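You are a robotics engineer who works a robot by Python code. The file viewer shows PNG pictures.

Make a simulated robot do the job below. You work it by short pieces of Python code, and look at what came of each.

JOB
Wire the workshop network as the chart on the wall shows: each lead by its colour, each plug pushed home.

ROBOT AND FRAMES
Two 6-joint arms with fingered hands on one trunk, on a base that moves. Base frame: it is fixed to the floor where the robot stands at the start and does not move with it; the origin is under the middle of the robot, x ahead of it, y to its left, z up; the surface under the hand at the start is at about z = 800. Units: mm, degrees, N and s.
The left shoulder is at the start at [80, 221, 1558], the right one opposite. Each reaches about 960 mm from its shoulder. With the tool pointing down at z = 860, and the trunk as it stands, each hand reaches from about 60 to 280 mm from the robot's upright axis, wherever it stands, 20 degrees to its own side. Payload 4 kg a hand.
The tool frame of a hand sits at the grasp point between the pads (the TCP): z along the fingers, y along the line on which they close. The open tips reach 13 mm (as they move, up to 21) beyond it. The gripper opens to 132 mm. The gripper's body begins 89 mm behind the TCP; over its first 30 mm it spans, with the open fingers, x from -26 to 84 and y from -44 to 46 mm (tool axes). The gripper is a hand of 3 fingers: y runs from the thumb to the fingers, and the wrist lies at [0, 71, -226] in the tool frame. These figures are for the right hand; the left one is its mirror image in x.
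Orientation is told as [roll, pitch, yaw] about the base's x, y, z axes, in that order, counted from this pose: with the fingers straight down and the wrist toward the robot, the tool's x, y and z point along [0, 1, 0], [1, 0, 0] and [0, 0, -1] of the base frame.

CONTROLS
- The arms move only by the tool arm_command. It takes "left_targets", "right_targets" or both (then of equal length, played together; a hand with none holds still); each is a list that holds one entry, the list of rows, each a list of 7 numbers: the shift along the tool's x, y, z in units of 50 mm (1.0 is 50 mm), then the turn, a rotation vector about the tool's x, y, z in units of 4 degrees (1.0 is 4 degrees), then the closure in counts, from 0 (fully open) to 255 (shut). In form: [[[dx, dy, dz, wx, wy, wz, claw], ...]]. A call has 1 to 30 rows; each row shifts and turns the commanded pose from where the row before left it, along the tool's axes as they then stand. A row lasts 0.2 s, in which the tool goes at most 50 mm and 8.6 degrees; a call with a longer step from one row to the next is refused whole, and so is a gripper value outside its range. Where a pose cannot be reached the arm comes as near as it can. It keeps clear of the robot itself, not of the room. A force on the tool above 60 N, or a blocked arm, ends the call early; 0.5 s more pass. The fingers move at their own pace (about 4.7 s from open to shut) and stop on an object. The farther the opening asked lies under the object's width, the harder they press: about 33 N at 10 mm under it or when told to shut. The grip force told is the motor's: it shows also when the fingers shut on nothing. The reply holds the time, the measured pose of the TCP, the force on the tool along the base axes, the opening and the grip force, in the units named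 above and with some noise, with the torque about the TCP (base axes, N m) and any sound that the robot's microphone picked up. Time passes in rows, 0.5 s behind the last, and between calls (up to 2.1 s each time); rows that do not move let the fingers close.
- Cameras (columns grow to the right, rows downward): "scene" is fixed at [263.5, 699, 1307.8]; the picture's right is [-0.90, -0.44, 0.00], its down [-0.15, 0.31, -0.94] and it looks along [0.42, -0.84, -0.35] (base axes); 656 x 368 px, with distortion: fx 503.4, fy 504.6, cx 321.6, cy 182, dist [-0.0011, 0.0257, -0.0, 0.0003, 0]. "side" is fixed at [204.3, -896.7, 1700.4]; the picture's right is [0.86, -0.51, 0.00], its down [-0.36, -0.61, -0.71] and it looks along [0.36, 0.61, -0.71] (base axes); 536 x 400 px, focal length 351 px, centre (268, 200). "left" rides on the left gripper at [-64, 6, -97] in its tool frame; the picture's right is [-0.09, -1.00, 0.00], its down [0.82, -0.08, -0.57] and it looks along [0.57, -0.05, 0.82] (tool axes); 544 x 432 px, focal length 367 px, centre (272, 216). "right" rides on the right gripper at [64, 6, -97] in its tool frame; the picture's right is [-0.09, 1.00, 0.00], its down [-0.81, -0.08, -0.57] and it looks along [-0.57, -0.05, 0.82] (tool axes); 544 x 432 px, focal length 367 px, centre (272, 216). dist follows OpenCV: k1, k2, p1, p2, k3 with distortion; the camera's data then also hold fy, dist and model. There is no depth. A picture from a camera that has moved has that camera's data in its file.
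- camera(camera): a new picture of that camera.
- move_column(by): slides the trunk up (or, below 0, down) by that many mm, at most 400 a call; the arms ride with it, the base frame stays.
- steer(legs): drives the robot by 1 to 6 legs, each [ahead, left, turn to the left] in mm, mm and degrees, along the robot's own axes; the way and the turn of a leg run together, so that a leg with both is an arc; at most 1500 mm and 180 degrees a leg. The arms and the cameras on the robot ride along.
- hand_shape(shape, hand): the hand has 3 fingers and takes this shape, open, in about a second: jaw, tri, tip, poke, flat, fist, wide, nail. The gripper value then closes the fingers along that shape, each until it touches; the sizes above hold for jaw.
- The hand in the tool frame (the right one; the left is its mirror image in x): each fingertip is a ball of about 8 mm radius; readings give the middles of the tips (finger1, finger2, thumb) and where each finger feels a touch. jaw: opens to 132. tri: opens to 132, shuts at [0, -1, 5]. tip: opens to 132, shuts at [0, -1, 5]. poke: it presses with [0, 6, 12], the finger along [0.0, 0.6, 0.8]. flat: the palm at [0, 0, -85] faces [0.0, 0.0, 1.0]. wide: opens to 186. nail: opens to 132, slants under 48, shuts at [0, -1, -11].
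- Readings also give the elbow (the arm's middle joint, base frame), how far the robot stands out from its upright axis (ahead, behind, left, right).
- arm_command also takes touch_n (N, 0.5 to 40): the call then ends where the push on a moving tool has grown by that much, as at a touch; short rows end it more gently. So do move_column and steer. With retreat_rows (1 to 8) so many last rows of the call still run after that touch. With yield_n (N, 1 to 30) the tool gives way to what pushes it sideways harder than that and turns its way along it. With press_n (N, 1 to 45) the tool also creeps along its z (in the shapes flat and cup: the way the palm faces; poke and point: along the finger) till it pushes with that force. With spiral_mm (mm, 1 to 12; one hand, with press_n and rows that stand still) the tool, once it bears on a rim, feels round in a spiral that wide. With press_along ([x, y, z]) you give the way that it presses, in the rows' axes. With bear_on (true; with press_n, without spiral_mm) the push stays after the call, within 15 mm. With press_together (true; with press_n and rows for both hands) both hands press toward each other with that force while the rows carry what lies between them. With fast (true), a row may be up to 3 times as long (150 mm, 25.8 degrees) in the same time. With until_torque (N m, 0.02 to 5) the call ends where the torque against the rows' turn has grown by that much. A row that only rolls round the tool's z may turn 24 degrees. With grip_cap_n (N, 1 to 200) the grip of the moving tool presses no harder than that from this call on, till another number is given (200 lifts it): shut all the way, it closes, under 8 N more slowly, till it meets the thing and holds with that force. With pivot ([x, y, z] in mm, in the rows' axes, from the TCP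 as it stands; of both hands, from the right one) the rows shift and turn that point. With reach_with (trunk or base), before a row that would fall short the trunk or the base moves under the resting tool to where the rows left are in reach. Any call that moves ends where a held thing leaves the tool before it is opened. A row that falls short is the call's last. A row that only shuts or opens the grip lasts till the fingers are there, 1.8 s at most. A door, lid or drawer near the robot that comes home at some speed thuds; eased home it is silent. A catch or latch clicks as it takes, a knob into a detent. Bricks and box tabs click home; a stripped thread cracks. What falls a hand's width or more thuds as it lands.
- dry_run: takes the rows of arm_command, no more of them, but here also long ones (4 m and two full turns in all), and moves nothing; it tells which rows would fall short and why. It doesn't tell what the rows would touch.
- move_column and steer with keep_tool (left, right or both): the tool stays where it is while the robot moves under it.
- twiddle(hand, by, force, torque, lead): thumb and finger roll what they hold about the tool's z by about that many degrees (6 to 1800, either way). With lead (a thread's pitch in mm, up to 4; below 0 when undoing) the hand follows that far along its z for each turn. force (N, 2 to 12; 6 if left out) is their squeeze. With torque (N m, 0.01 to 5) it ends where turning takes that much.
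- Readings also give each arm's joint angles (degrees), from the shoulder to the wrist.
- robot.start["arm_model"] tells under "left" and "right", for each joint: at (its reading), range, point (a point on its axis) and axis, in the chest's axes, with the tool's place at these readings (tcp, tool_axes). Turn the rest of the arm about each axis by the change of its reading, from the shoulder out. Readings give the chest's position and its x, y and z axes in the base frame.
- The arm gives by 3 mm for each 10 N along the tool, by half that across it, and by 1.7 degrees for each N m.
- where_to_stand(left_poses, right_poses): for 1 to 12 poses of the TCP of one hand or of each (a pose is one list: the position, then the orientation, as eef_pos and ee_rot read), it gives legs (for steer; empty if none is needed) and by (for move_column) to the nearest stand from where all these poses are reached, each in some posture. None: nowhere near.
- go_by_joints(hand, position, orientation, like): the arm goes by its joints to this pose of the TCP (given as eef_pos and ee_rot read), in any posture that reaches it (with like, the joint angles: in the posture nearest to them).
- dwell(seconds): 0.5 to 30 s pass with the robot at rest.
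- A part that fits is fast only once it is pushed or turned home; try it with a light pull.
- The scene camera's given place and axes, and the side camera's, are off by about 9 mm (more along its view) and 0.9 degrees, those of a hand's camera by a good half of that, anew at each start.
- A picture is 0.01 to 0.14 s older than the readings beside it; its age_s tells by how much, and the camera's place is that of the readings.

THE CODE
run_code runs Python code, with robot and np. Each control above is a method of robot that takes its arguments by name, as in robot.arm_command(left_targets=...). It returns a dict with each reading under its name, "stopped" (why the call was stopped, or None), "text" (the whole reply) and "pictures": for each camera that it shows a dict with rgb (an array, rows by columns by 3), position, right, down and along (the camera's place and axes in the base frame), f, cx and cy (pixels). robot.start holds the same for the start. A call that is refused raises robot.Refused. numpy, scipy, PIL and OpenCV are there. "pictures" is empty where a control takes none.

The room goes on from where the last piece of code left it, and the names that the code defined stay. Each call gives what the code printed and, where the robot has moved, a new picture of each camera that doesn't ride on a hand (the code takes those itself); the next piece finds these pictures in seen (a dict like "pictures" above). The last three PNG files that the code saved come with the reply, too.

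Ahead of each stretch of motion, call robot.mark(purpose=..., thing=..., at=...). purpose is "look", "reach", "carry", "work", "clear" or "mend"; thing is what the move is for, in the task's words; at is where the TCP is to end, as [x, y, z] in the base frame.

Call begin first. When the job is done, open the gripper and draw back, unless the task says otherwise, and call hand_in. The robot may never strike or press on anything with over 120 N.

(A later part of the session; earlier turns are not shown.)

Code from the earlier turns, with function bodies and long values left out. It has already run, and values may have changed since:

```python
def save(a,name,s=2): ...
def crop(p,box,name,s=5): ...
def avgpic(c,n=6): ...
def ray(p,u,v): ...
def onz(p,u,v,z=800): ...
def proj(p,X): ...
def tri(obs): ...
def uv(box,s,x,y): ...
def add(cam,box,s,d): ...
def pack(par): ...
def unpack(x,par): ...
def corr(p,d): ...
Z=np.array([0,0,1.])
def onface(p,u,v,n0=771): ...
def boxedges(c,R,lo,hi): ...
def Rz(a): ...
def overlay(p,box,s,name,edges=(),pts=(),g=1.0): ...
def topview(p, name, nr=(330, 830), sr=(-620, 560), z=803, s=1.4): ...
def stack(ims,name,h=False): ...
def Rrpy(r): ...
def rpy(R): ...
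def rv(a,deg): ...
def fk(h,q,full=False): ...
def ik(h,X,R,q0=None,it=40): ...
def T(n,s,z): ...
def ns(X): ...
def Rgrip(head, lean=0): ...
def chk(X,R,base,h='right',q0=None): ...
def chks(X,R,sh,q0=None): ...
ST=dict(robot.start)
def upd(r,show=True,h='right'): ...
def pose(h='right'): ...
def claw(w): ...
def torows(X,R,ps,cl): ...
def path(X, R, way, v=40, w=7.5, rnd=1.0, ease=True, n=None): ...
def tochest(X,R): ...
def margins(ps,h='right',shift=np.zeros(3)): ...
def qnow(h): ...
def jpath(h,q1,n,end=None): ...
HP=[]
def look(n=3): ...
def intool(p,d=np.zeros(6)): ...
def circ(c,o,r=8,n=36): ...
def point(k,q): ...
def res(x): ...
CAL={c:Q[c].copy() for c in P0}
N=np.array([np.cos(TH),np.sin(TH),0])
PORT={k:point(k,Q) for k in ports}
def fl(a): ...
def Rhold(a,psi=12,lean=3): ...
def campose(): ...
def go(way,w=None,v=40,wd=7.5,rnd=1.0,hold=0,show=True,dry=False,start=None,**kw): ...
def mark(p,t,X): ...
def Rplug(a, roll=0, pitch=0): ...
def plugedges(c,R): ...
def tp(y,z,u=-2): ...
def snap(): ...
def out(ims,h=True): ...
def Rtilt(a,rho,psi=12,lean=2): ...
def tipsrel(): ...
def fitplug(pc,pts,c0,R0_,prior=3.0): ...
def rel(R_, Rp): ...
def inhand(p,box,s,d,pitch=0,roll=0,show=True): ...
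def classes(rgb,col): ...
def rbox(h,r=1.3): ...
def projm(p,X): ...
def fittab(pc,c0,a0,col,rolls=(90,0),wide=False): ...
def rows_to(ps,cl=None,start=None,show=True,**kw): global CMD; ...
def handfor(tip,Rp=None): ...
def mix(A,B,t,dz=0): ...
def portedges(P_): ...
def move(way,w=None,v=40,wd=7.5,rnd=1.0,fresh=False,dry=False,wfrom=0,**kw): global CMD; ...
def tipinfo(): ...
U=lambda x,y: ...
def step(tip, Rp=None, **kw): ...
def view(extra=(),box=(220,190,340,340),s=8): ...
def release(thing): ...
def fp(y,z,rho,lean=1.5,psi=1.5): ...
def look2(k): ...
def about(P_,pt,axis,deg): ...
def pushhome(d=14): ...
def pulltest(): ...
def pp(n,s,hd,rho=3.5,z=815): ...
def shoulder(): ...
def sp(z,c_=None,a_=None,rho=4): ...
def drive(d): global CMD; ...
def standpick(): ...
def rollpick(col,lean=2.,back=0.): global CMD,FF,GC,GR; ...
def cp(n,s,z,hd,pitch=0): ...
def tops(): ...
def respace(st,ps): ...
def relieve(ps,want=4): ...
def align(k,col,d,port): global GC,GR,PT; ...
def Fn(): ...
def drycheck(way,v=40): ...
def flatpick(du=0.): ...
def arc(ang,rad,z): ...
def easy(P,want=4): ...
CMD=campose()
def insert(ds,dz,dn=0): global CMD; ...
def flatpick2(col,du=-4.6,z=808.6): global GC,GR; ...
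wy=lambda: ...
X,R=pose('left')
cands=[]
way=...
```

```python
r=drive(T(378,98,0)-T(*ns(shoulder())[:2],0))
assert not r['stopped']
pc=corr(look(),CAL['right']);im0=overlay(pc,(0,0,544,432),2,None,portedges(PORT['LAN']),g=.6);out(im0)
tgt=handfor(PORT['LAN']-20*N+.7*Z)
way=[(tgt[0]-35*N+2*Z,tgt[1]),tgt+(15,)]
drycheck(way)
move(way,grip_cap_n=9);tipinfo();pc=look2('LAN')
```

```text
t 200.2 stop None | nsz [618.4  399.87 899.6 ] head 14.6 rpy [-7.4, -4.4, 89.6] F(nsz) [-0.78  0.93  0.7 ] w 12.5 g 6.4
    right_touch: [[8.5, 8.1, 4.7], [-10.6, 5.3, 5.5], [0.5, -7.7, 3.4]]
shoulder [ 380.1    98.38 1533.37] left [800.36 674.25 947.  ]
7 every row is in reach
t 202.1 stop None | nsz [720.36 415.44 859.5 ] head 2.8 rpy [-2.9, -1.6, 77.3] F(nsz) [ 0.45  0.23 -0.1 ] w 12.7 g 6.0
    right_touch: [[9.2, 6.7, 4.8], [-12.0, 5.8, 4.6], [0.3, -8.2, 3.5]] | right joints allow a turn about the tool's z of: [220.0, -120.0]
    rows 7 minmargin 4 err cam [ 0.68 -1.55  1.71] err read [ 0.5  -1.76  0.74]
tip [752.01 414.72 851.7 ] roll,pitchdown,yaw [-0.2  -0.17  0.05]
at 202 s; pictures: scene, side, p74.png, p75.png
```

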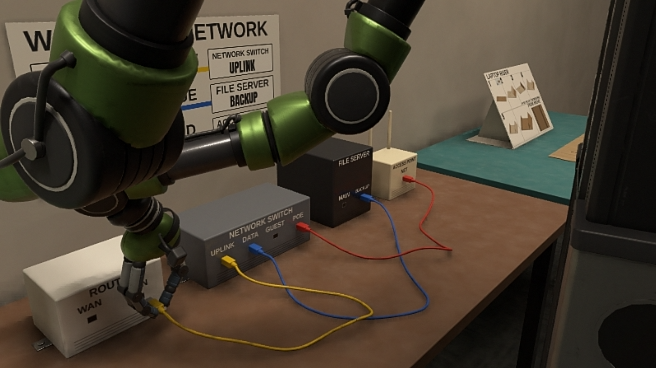

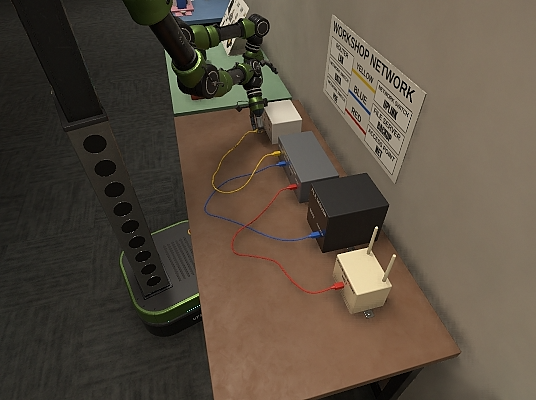

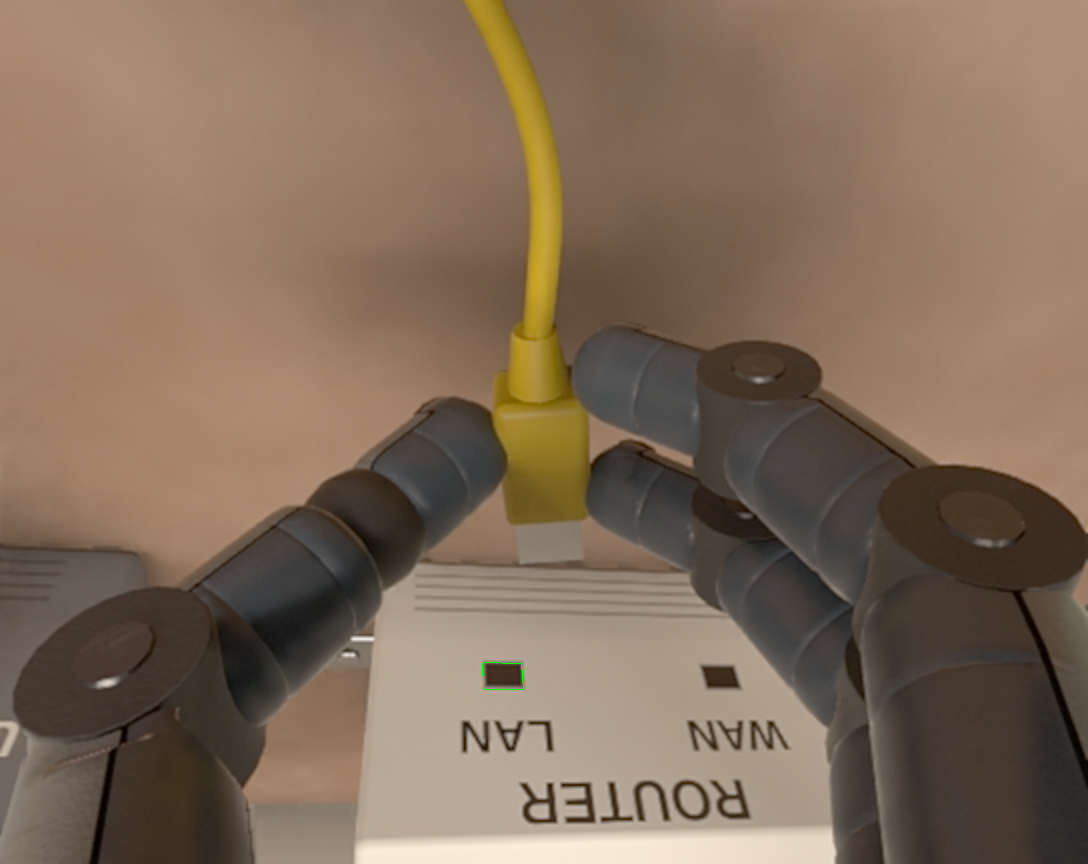

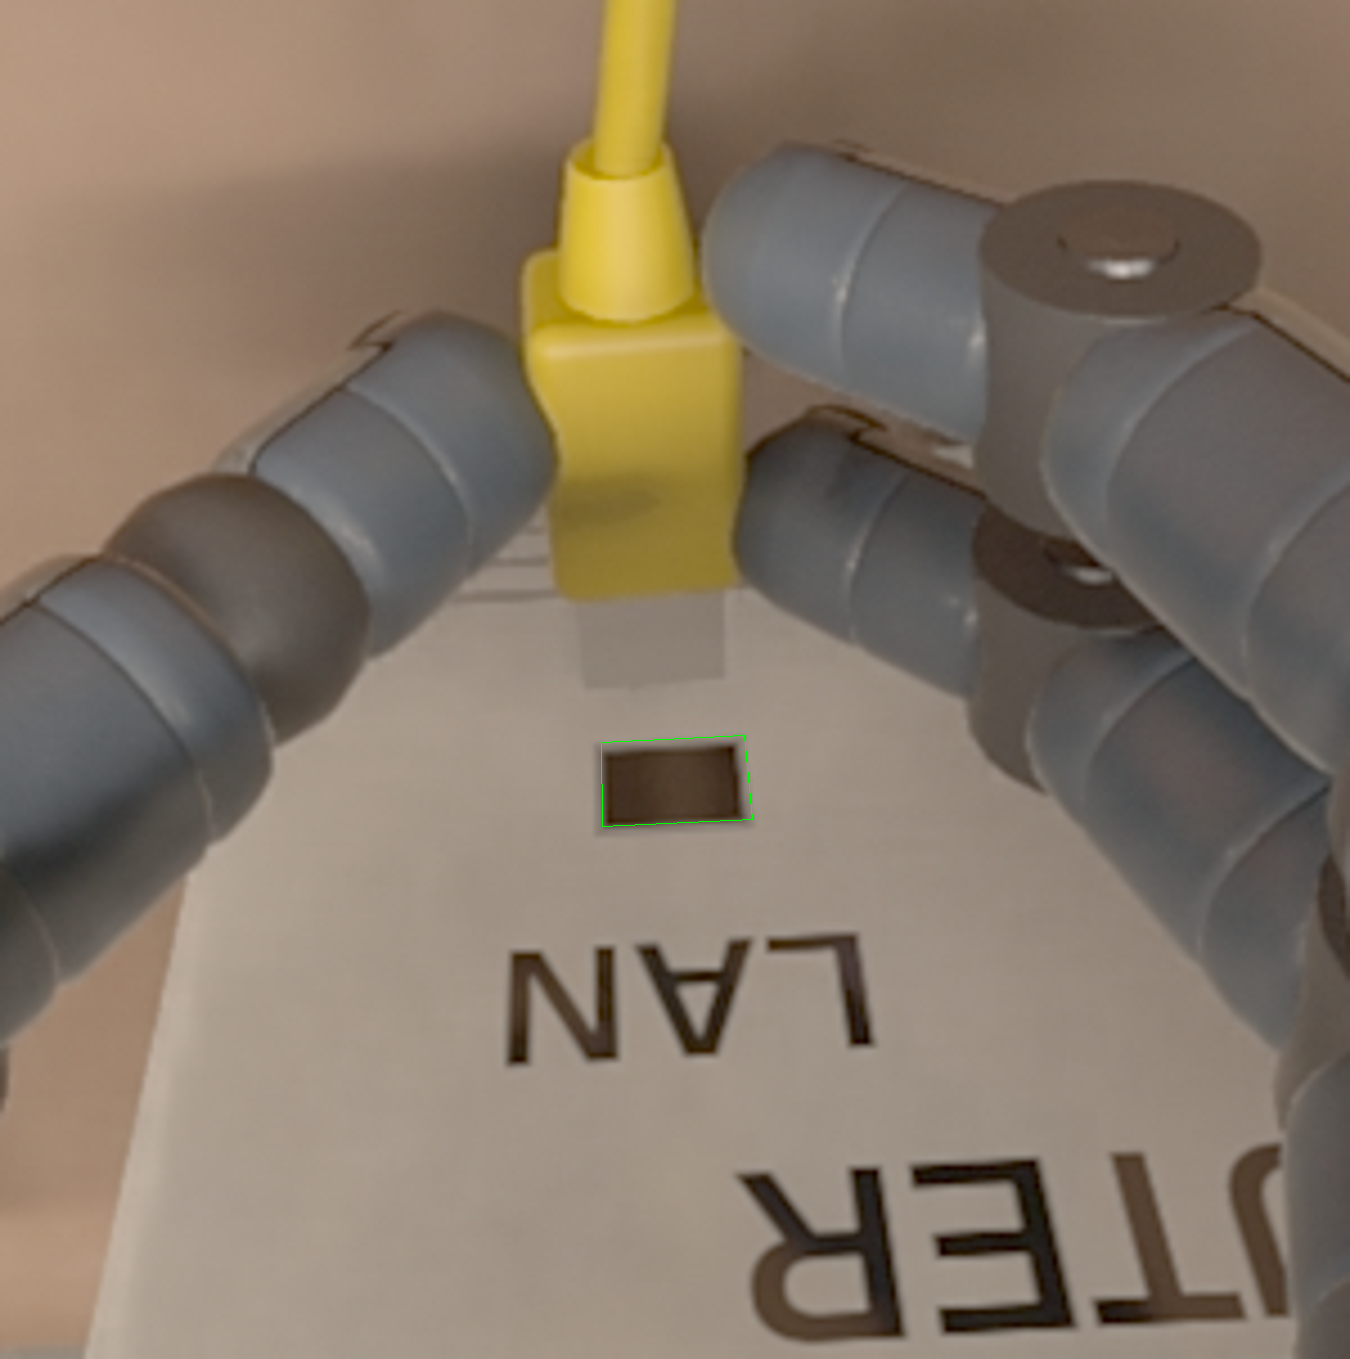

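```python
align('LAN','yellow',dict(rl=(545,349),rr=(721,339),fl=(556,601),fr=(734,587),nl=(584,690),nr=(724,678),boot=(619,163)),(672,785))
```

```text
centre [-4.71 -1.75  9.33] tip [-31.16  -2.9   10.42] lean 2.3 sideroll 3.2 psi 2.4 e 0.56
tip [752.3  414.54 851.61] roll,pitchdown,yaw [-1.63 -0.57  0.3 ]
port 415.9307543296566 849.7879148915938 [771.54 415.93 849.59]
t 203.5 stop None | nsz [735.98 416.79 857.2 ] head 2.3 rpy [-3.2, -3.4, 76.9] F(nsz) [0.59 0.48 0.5 ] w 12.7 g 6.4
    right_touch: [[9.3, 7.4, 5.0], [-10.6, 6.6, 5.2], [-0.2, -7.4, 3.6]] | right joints allow a turn about the tool's z of: [220.0, -120.0]
    rows 4 minmargin 11 err cam [-0.05 -1.73  1.41] err read [-0.07 -1.72  0.86]
tip [767.78 415.75 848.96] roll,pitchdown,yaw [ 0.14 -0.77 -0.03]
at 204 s; pictures: scene, side, p76.png
```

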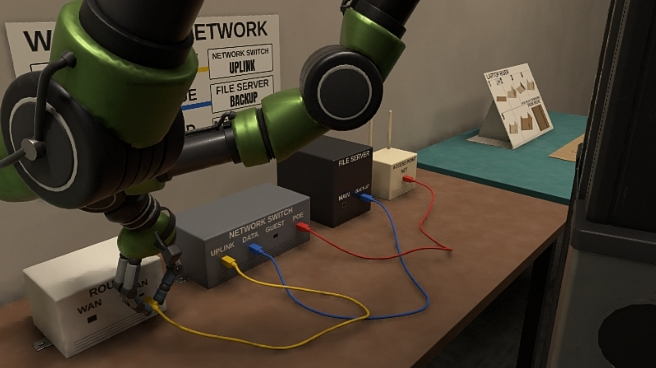

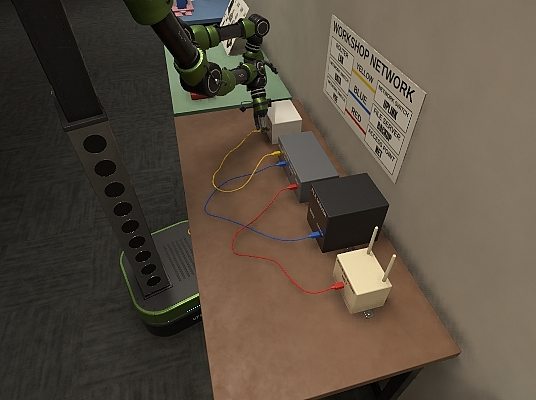

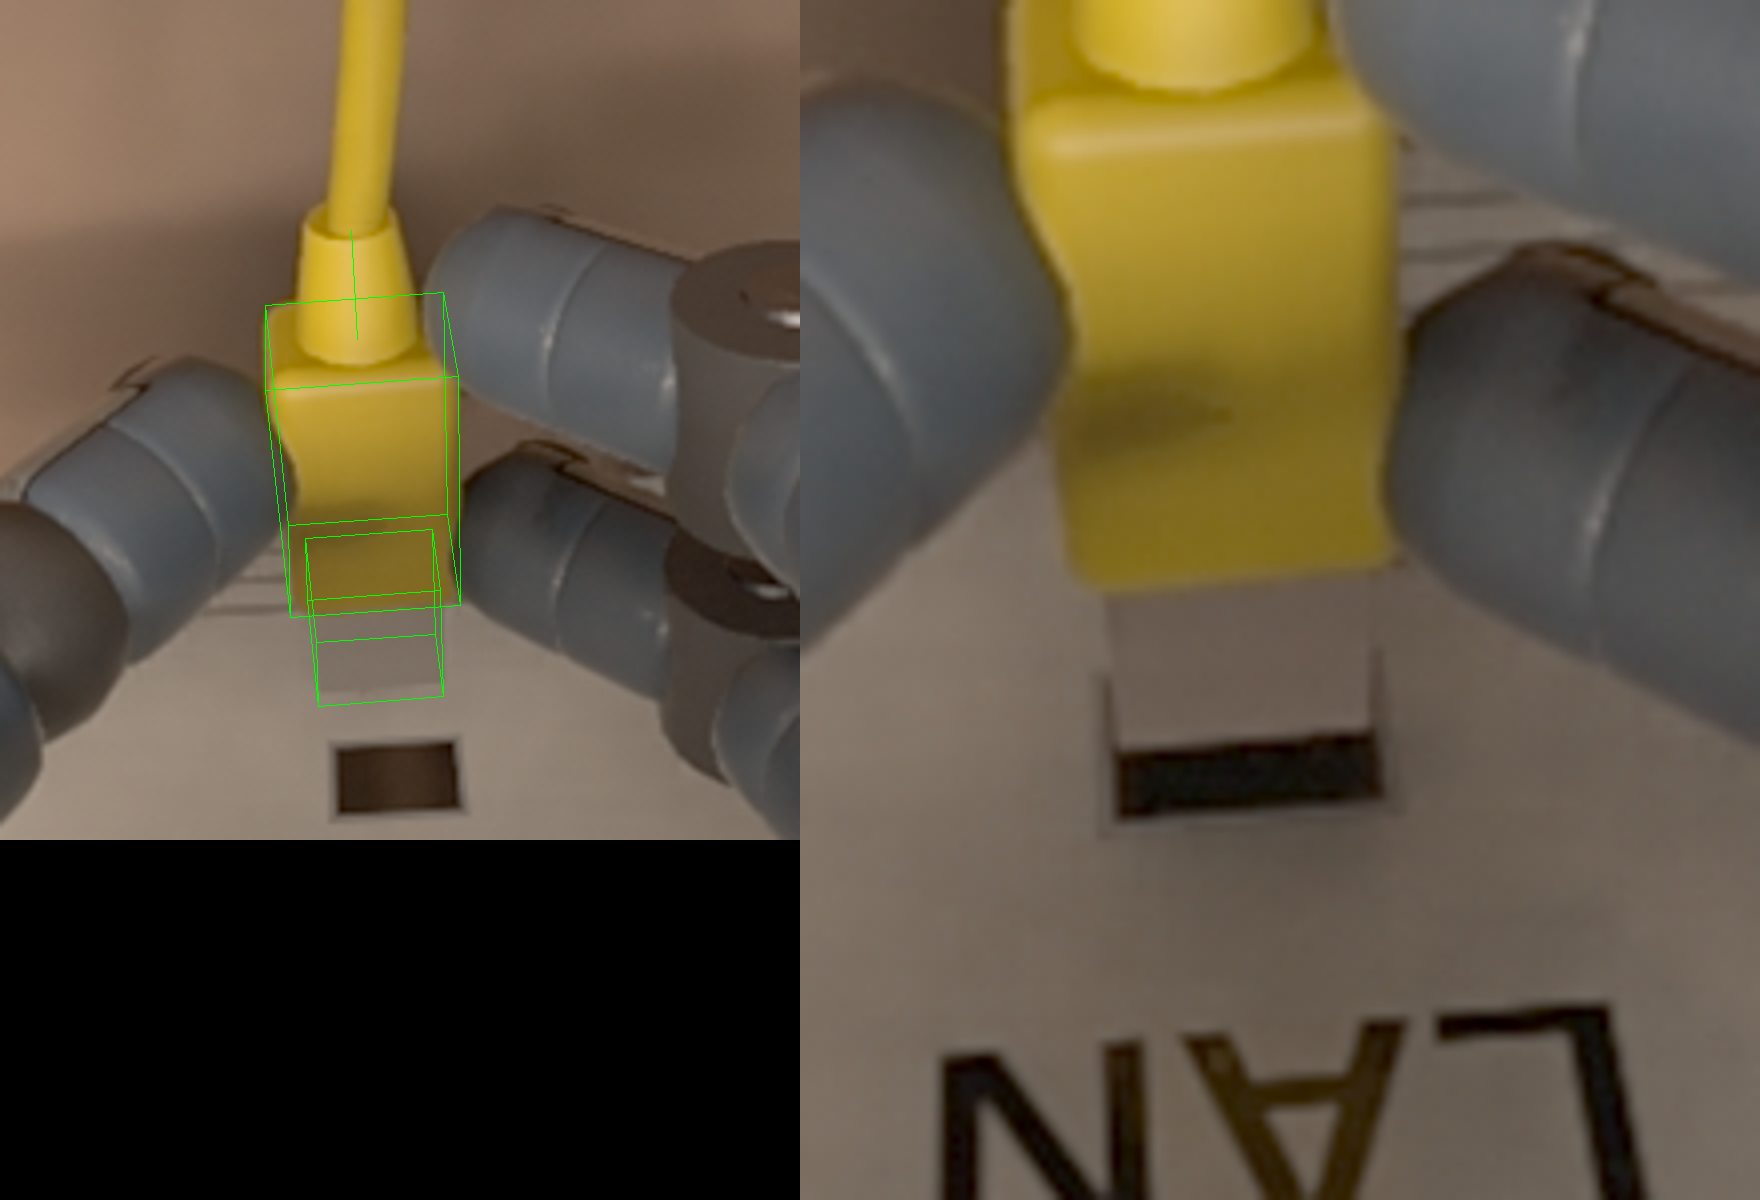

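```python
drycheck([(CMD[0]+35*N,CMD[1])],10)
insert(.25,0,.3)
```

```text
6 every row is in reach
t 205.2 stop None | nsz [746.28 417.06 856.6 ] head 2.4 rpy [-3.2, -3.2, 77.0] F(nsz) [-2.83 -0.27 -0.4 ] w 13.1 g 9.0
    right_touch: [[9.6, 6.7, 5.0], [-11.2, 6.4, 5.2], [0.2, -8.1, 4.2]] | right joints allow a turn about the tool's z of: [220.0, -120.0]
tip [775.55 416.43 847.65] roll,pitchdown,yaw [ 0.13 -0.65 -0.08]
Traceback (most recent call last):
  File "code100", line 2, in <module>
    insert(.25,0,.3)
    ~~~~~~^^^^^^^^^^
  File "code84", line 7, in insert
    if campose()[0]@N-n0<7.5: out(im);raise Exception('not entered')
                                      ^^^^^^^^^^^^^^^^^^^^^^^^^^^^^^
Exception: not entered
at 205 s; pictures: scene, side, p77.png
```

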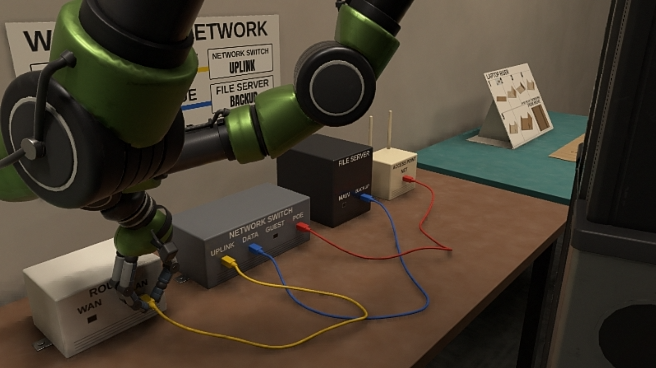

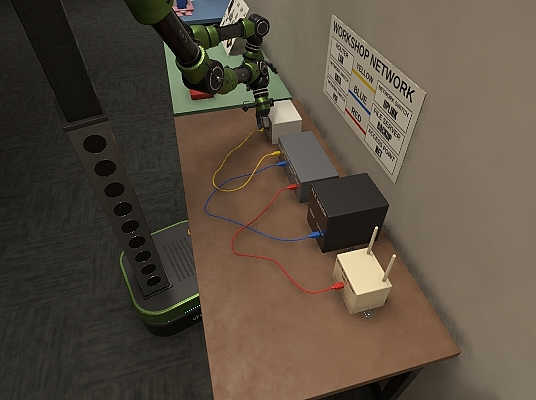

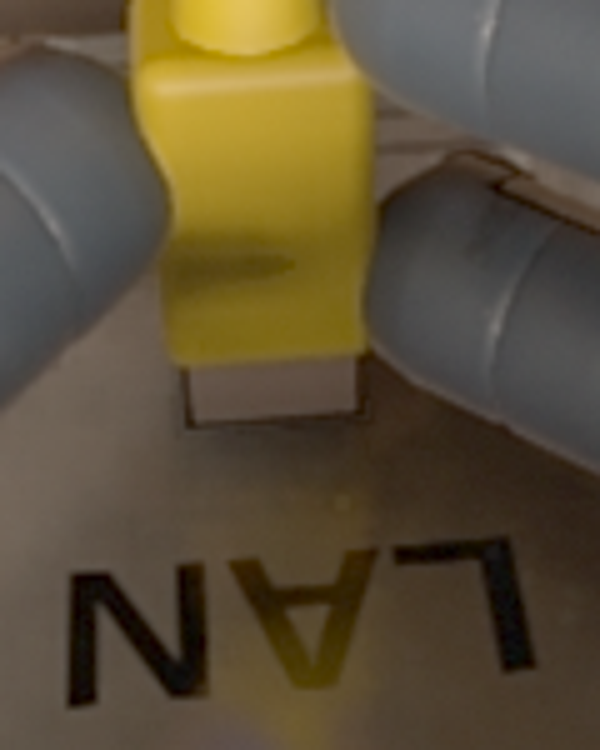

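```python
r=pushhome(18)
if 'snap' not in r['text'] and Fn()>-32:
    X,R=CMD;r=rows_to([(X+k*N,R) for k in (1.7,3.4,5)]);tipinfo()
pc,im2=view(s=5)
if 'snap' not in r['text']: out([im2]);raise Exception('no snap')
X,R=CMD;d=(5-Fn())*0.56
rows_to([(X-d*k*N,R) for k in (.3,.6,.85,1)])
if Fn()<3.5: X,R=CMD;d=(5.5-Fn())*.45;rows_to([(X-d*k*N,R) for k in (.5,1)])
pc,im3=view(s=5);out([im2,im3])
```

```text
t 207.0 stop None | nsz [752.8  415.66 857.4 ] head 3.1 rpy [-2.5, -3.2, 77.7] F(nsz) [-26.45   0.3    4.3 ] w 13.8 g 27.9
    right_touch: [[9.2, 8.0, 3.6], [-14.1, 8.4, 4.0], [-0.4, -8.3, 3.2]] | right joints allow a turn about the tool's z of: [220.0, -120.0] | heard: snap
tip [784.93 416.42 847.35] roll,pitchdown,yaw [ 0.01 -0.14  0.54]
torque nsz [ 0.04 -0.04  0.24]
t 208.0 stop None | nsz [751.49 416.23 856.6 ] head 2.4 rpy [-3.3, -3.3, 77.0] F(nsz) [ 4.66  0.78 -2.5 ] w 13.8 g 27.9
    right_touch: [[8.9, 8.0, 3.7], [-12.8, 7.0, 4.0], [0.7, -7.1, 3.1]] | right joints allow a turn about the tool's z of: [220.0, -120.0]
at 208 s; pictures: scene, side, p78.png
```

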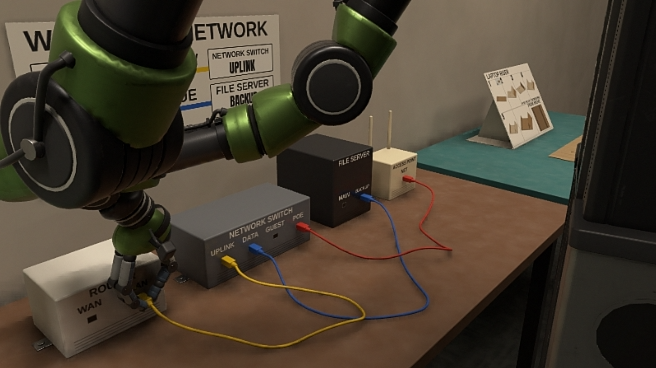

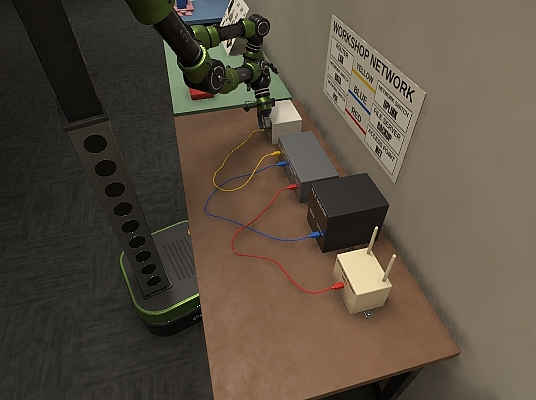

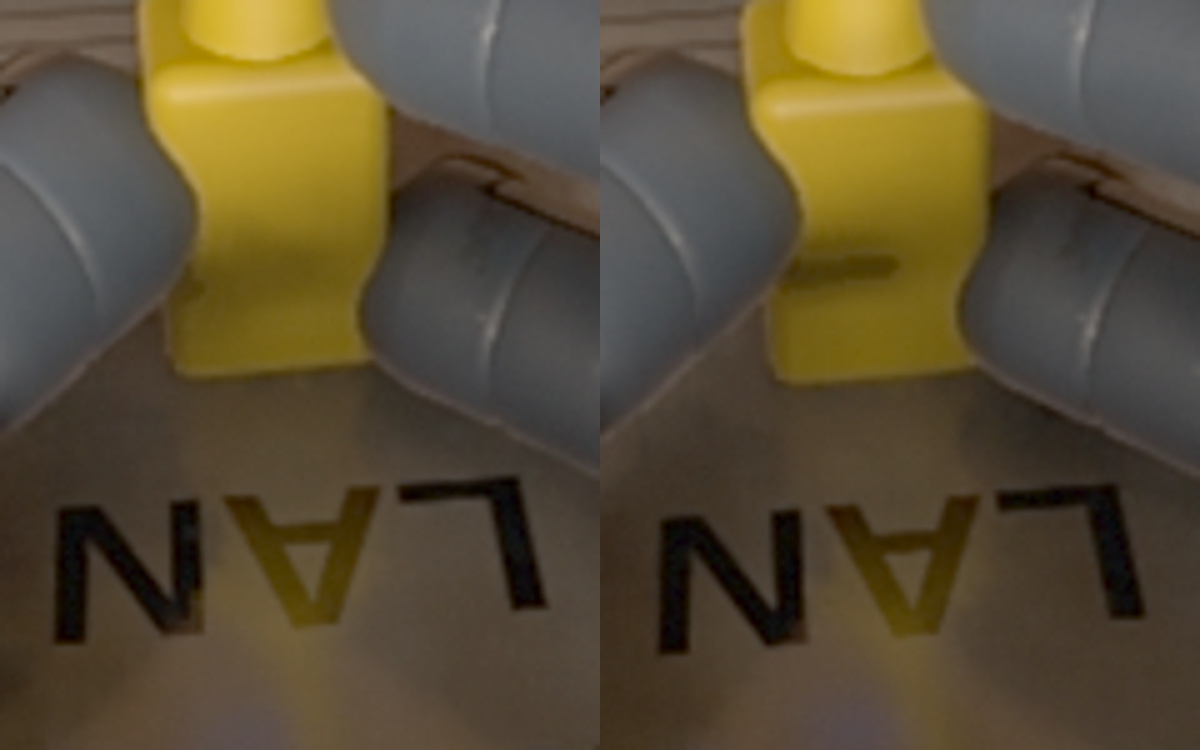

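```python
print(len(HP))
best={}
for i,p in enumerate(HP):
    pc=corr(p,CAL['right']);P=ns(np.array(pc['position']))
    for k in ('LAN','UPLINK','DATA','POE','BACKUP','NET'):
        if abs(P[1]-ns(PORT[k])[1])<25 and P[0]>676 and P[2]<965: best.setdefault(k,[]).append((i,round(P[0],1)))
print(best)
ims=[overlay(HP[v[-1][0]],(235,200,325,325),6,None,g=.45) for k,v in best.items()]
print(list(best))
out(ims[:3]);out(ims[3:])
```

```text
88
{'DATA': [(30, np.float64(678.6)), (31, np.float64(677.3)), (32, np.float64(677.0)), (33, np.float64(676.3))], 'POE': [(56, np.float64(678.4))], 'UPLINK': [(70, np.float64(678.4))], 'NET': [(77, np.float64(678.0))], 'LAN': [(86, np.float64(678.3))]}
['DATA', 'POE', 'UPLINK', 'NET', 'LAN']
at 208 s; pictures: p79.png, p80.png
```

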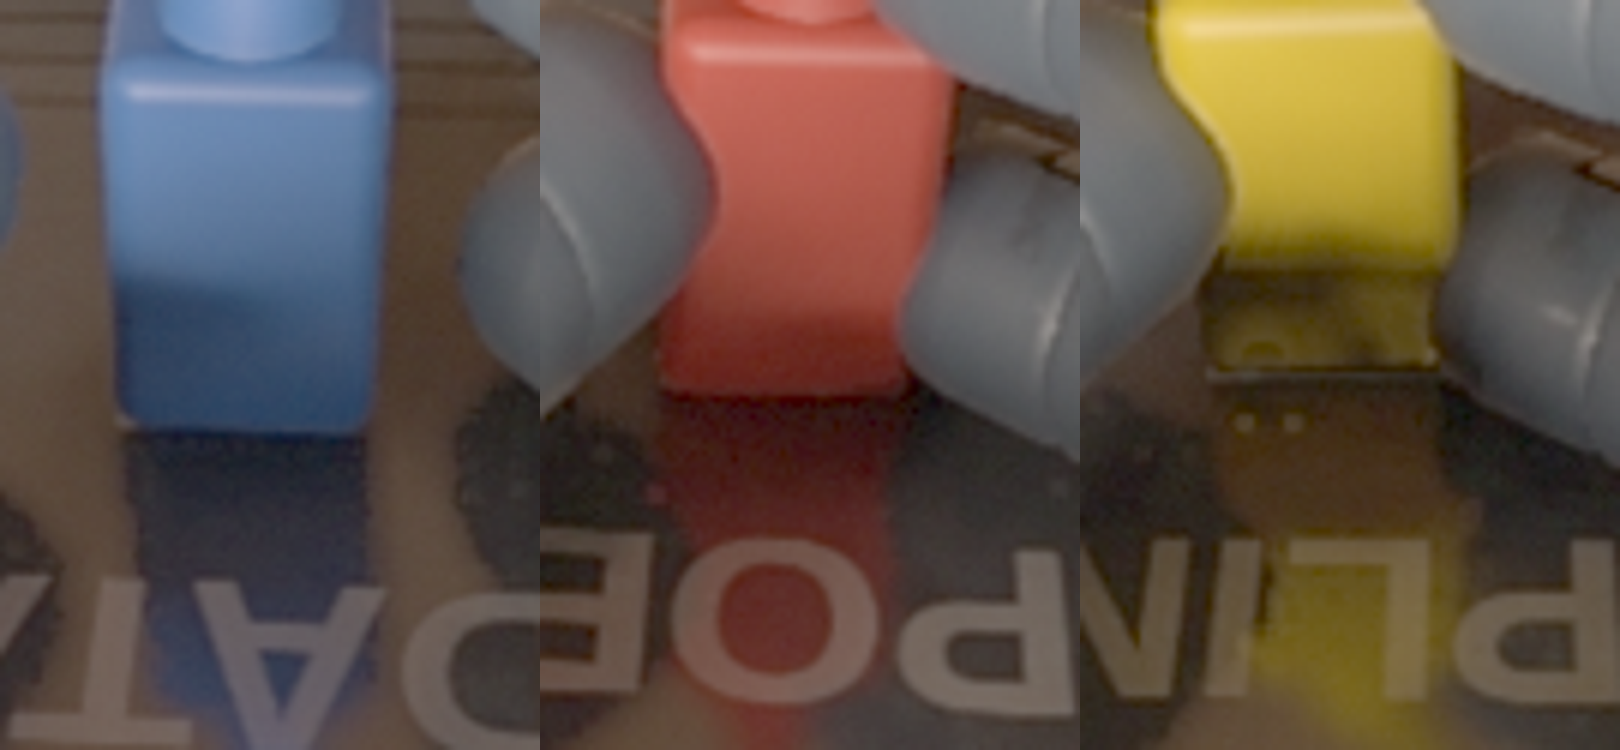

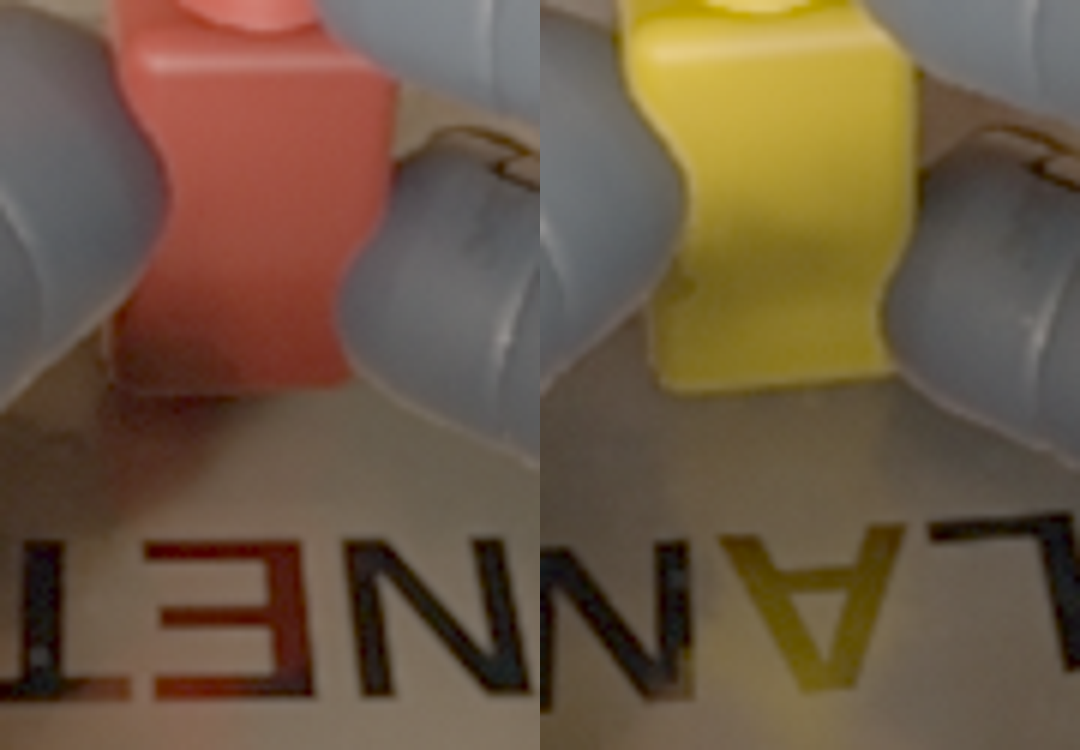

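```python
R=Rtilt(0,0,4,3)
e=easy((T(722,247,912),R),3)
wy=lambda:[(CMD[0]-16*N+32*Z,CMD[1],20),(T(720,380,908),mix(CMD,e,.3)[1]),e]
move(wy(),dry=True);drycheck(wy())
release('yellow plug in LAN')
mark('clear','yellow plug in LAN',e[0])
move(wy())
pc=corr(look(),CAL['right'])
def seatedges(k,s=None):
    P=PORT[k];return plugedges(P-12.5*N,Rplug(0))
out([overlay(pc,(0,0,544,432),2,None,g=.6)])
u=proj(pc,PORT['UPLINK']-12*N).astype(int);bx=(u[0]-45,u[1]-50,u[0]+45,u[1]+70)
out([overlay(pc,bx,9,None,g=.5),overlay(pc,bx,9,None,seatedges('UPLINK'),g=.5)])
```

```text
rows 9 margins [14, 12, 8, 4, 3, 4, 4, 5, 6] [ -18.8     1.7    90.89  -37.53 -109.11  -65.78]
9 every row is in reach
t 211.5 stop None | nsz [721.4  244.64 914.1 ] head 4.0 rpy [-3.0, 0.2, 78.4] F(nsz) [-0.13 -0.66  0.1 ] w 26.8 g 0.0
    right joints allow a turn about the tool's z of: [10.0, -100.0]
    rows 9 minmargin 3 err cam [-0.78 -1.37  0.81] err read [-0.6  -2.36  2.1 ]
at 211 s; pictures: scene, side, p81.png, p82.png
```

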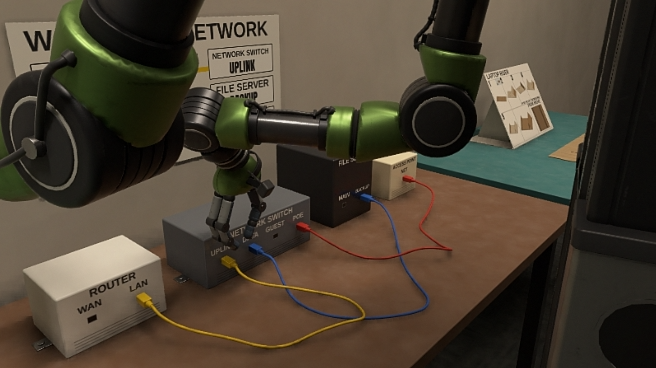

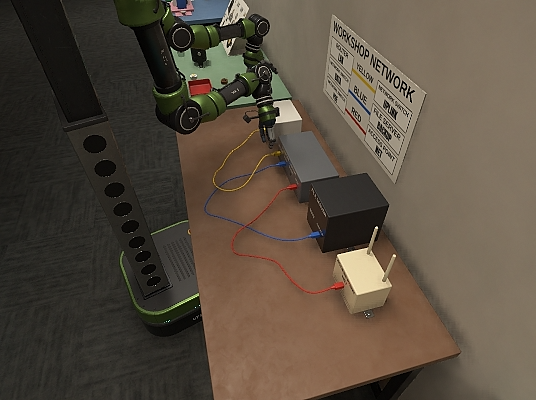

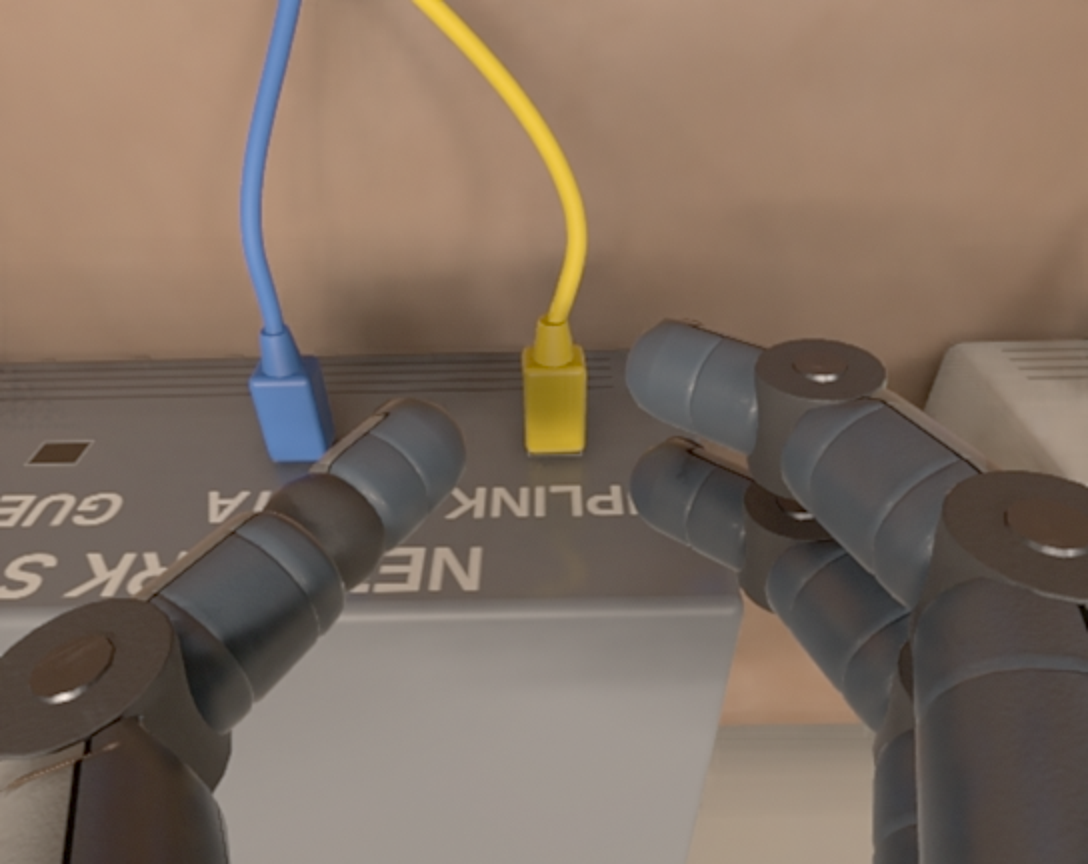

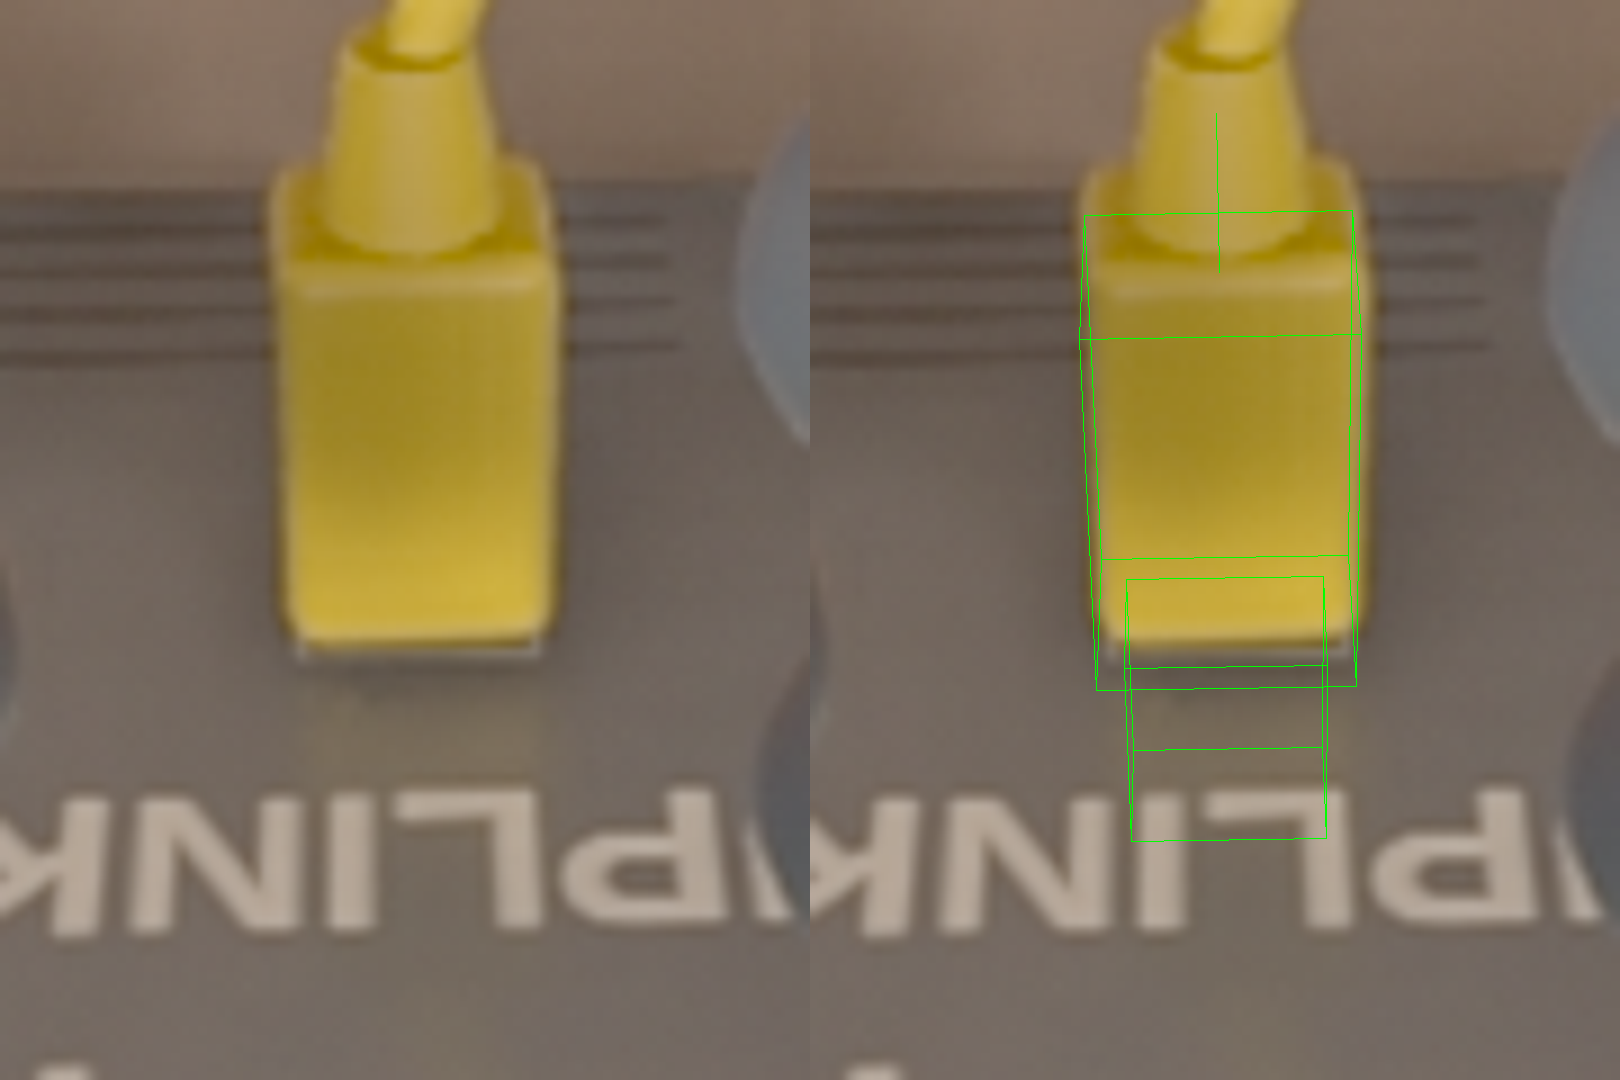

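```python
out(overlay(pc,(110,160,310,260),9,None,g=.5))
for nm,u in dict(yrear=(556,369),yfront=(555,451.5),brear=(280,384),bfront=(296,461)).items(): print(nm,ns(onz(pc,*uv((0,0),2,*u),855.3)))
for i in range(34,58):
    P=ns(np.array(corr(HP[i],CAL['right'])['position']))
    if abs(P[1]+180)<30: print(i,P)
```

```text
yrear [741.81 246.86 855.3 ]
yfront [767.41 246.27 855.3 ]
brear [744.74 179.87 855.3 ]
bfront [769.24 178.07 855.3 ]
37 [ 640.04 -183.05  944.27]
38 [ 660.73 -179.51  946.82]
39 [ 667.69 -179.26  946.69]
40 [ 667.69 -179.26  946.69]
41 [ 658.48 -178.93  937.56]
42 [ 663.84 -179.79  938.25]
43 [ 667.57 -179.05  939.36]
44 [ 666.32 -180.67  938.99]
45 [ 669.14 -180.32  939.46]
at 211 s; pictures: p83.png
```

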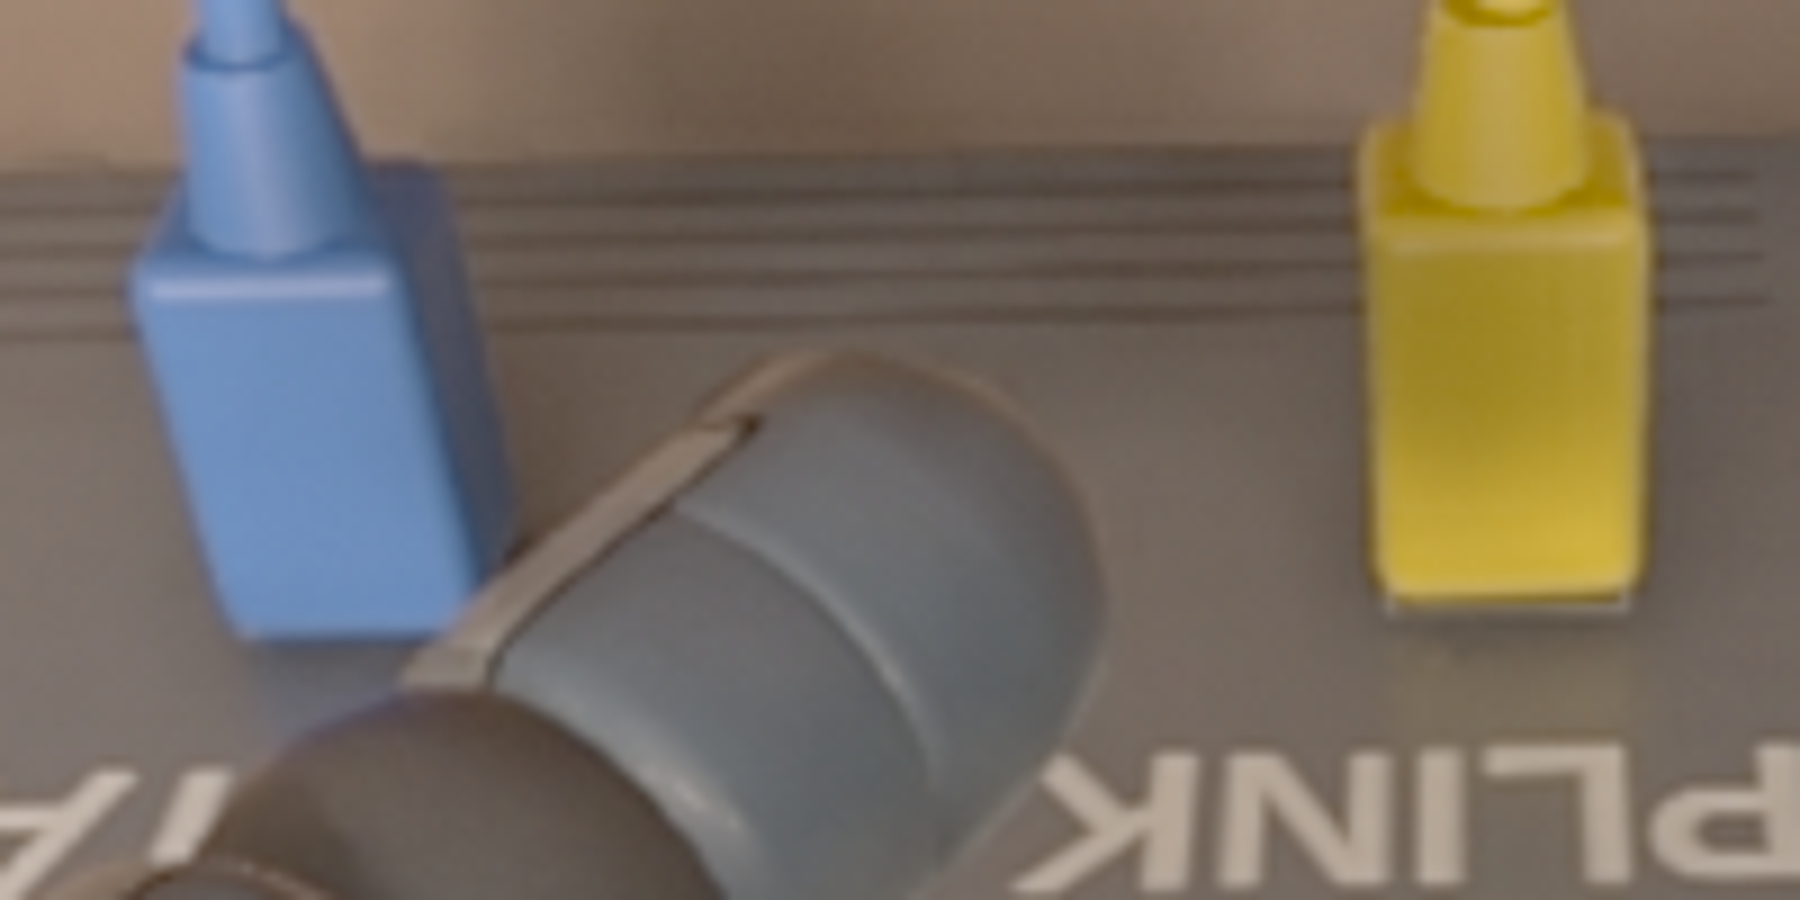

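```python
out([overlay(HP[i],(235,200,325,335),6,None,g=.4) for i in (43,44,45)])
```

```text
at 211 s; pictures: p84.png
```

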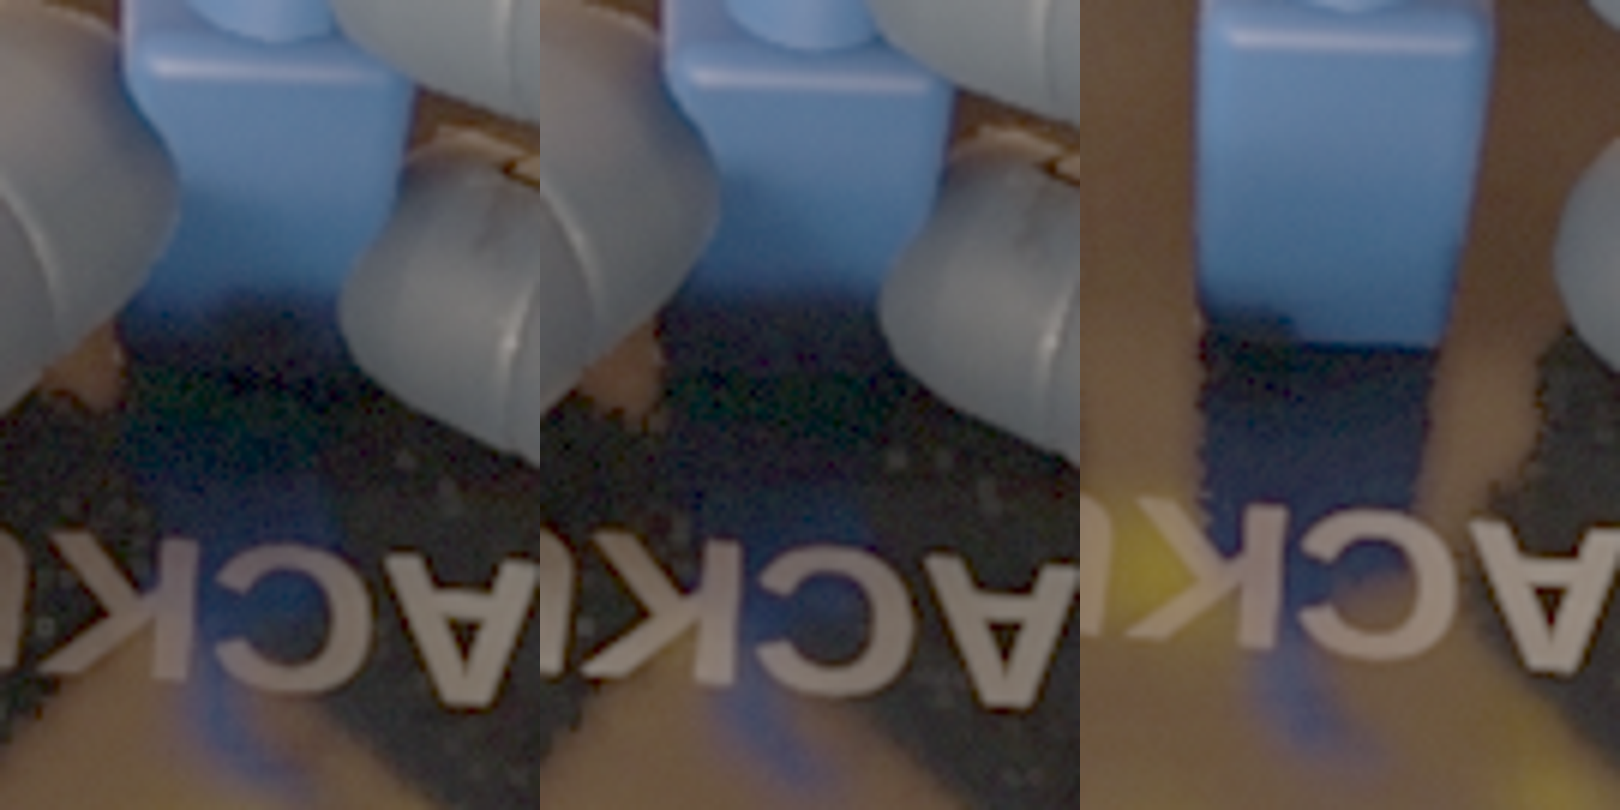

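```python
for j in range(3):
    pc=corr(look(),CAL['right'])
    print(ns(np.array(pc['position'])),ns(campose()[0]),'bottom',ns(onz(pc,*uv((0,0),2,500,352),800)),'rim',ns(onz(pc,*uv((0,0),2,555,456),854.6)),'top',ns(onz(pc,*uv((0,0),2,555,610),901)))
print(ns(portedges(PORT['UPLINK'])[0][0]),ns(PORT['UPLINK']))
```

```text
[ 645.06  246.51 1002.48] [721.22 245.63 912.81] bottom [771.24 228.99 800.  ] rim [769.53 246.25 854.6 ] top [774.19 245.75 901.  ]
[ 645.06  246.51 1002.48] [721.22 245.63 912.81] bottom [771.24 228.99 800.  ] rim [769.53 246.25 854.6 ] top [774.19 245.75 901.  ]
[ 645.06  246.51 1002.48] [721.22 245.63 912.81] bottom [771.24 228.99 800.  ] rim [769.53 246.25 854.6 ] top [774.19 245.75 901.  ]
[771.3 239.1 844.2] [771.3 246.1 849.2]
at 211 s; pictures: none, as the robot has not moved
```

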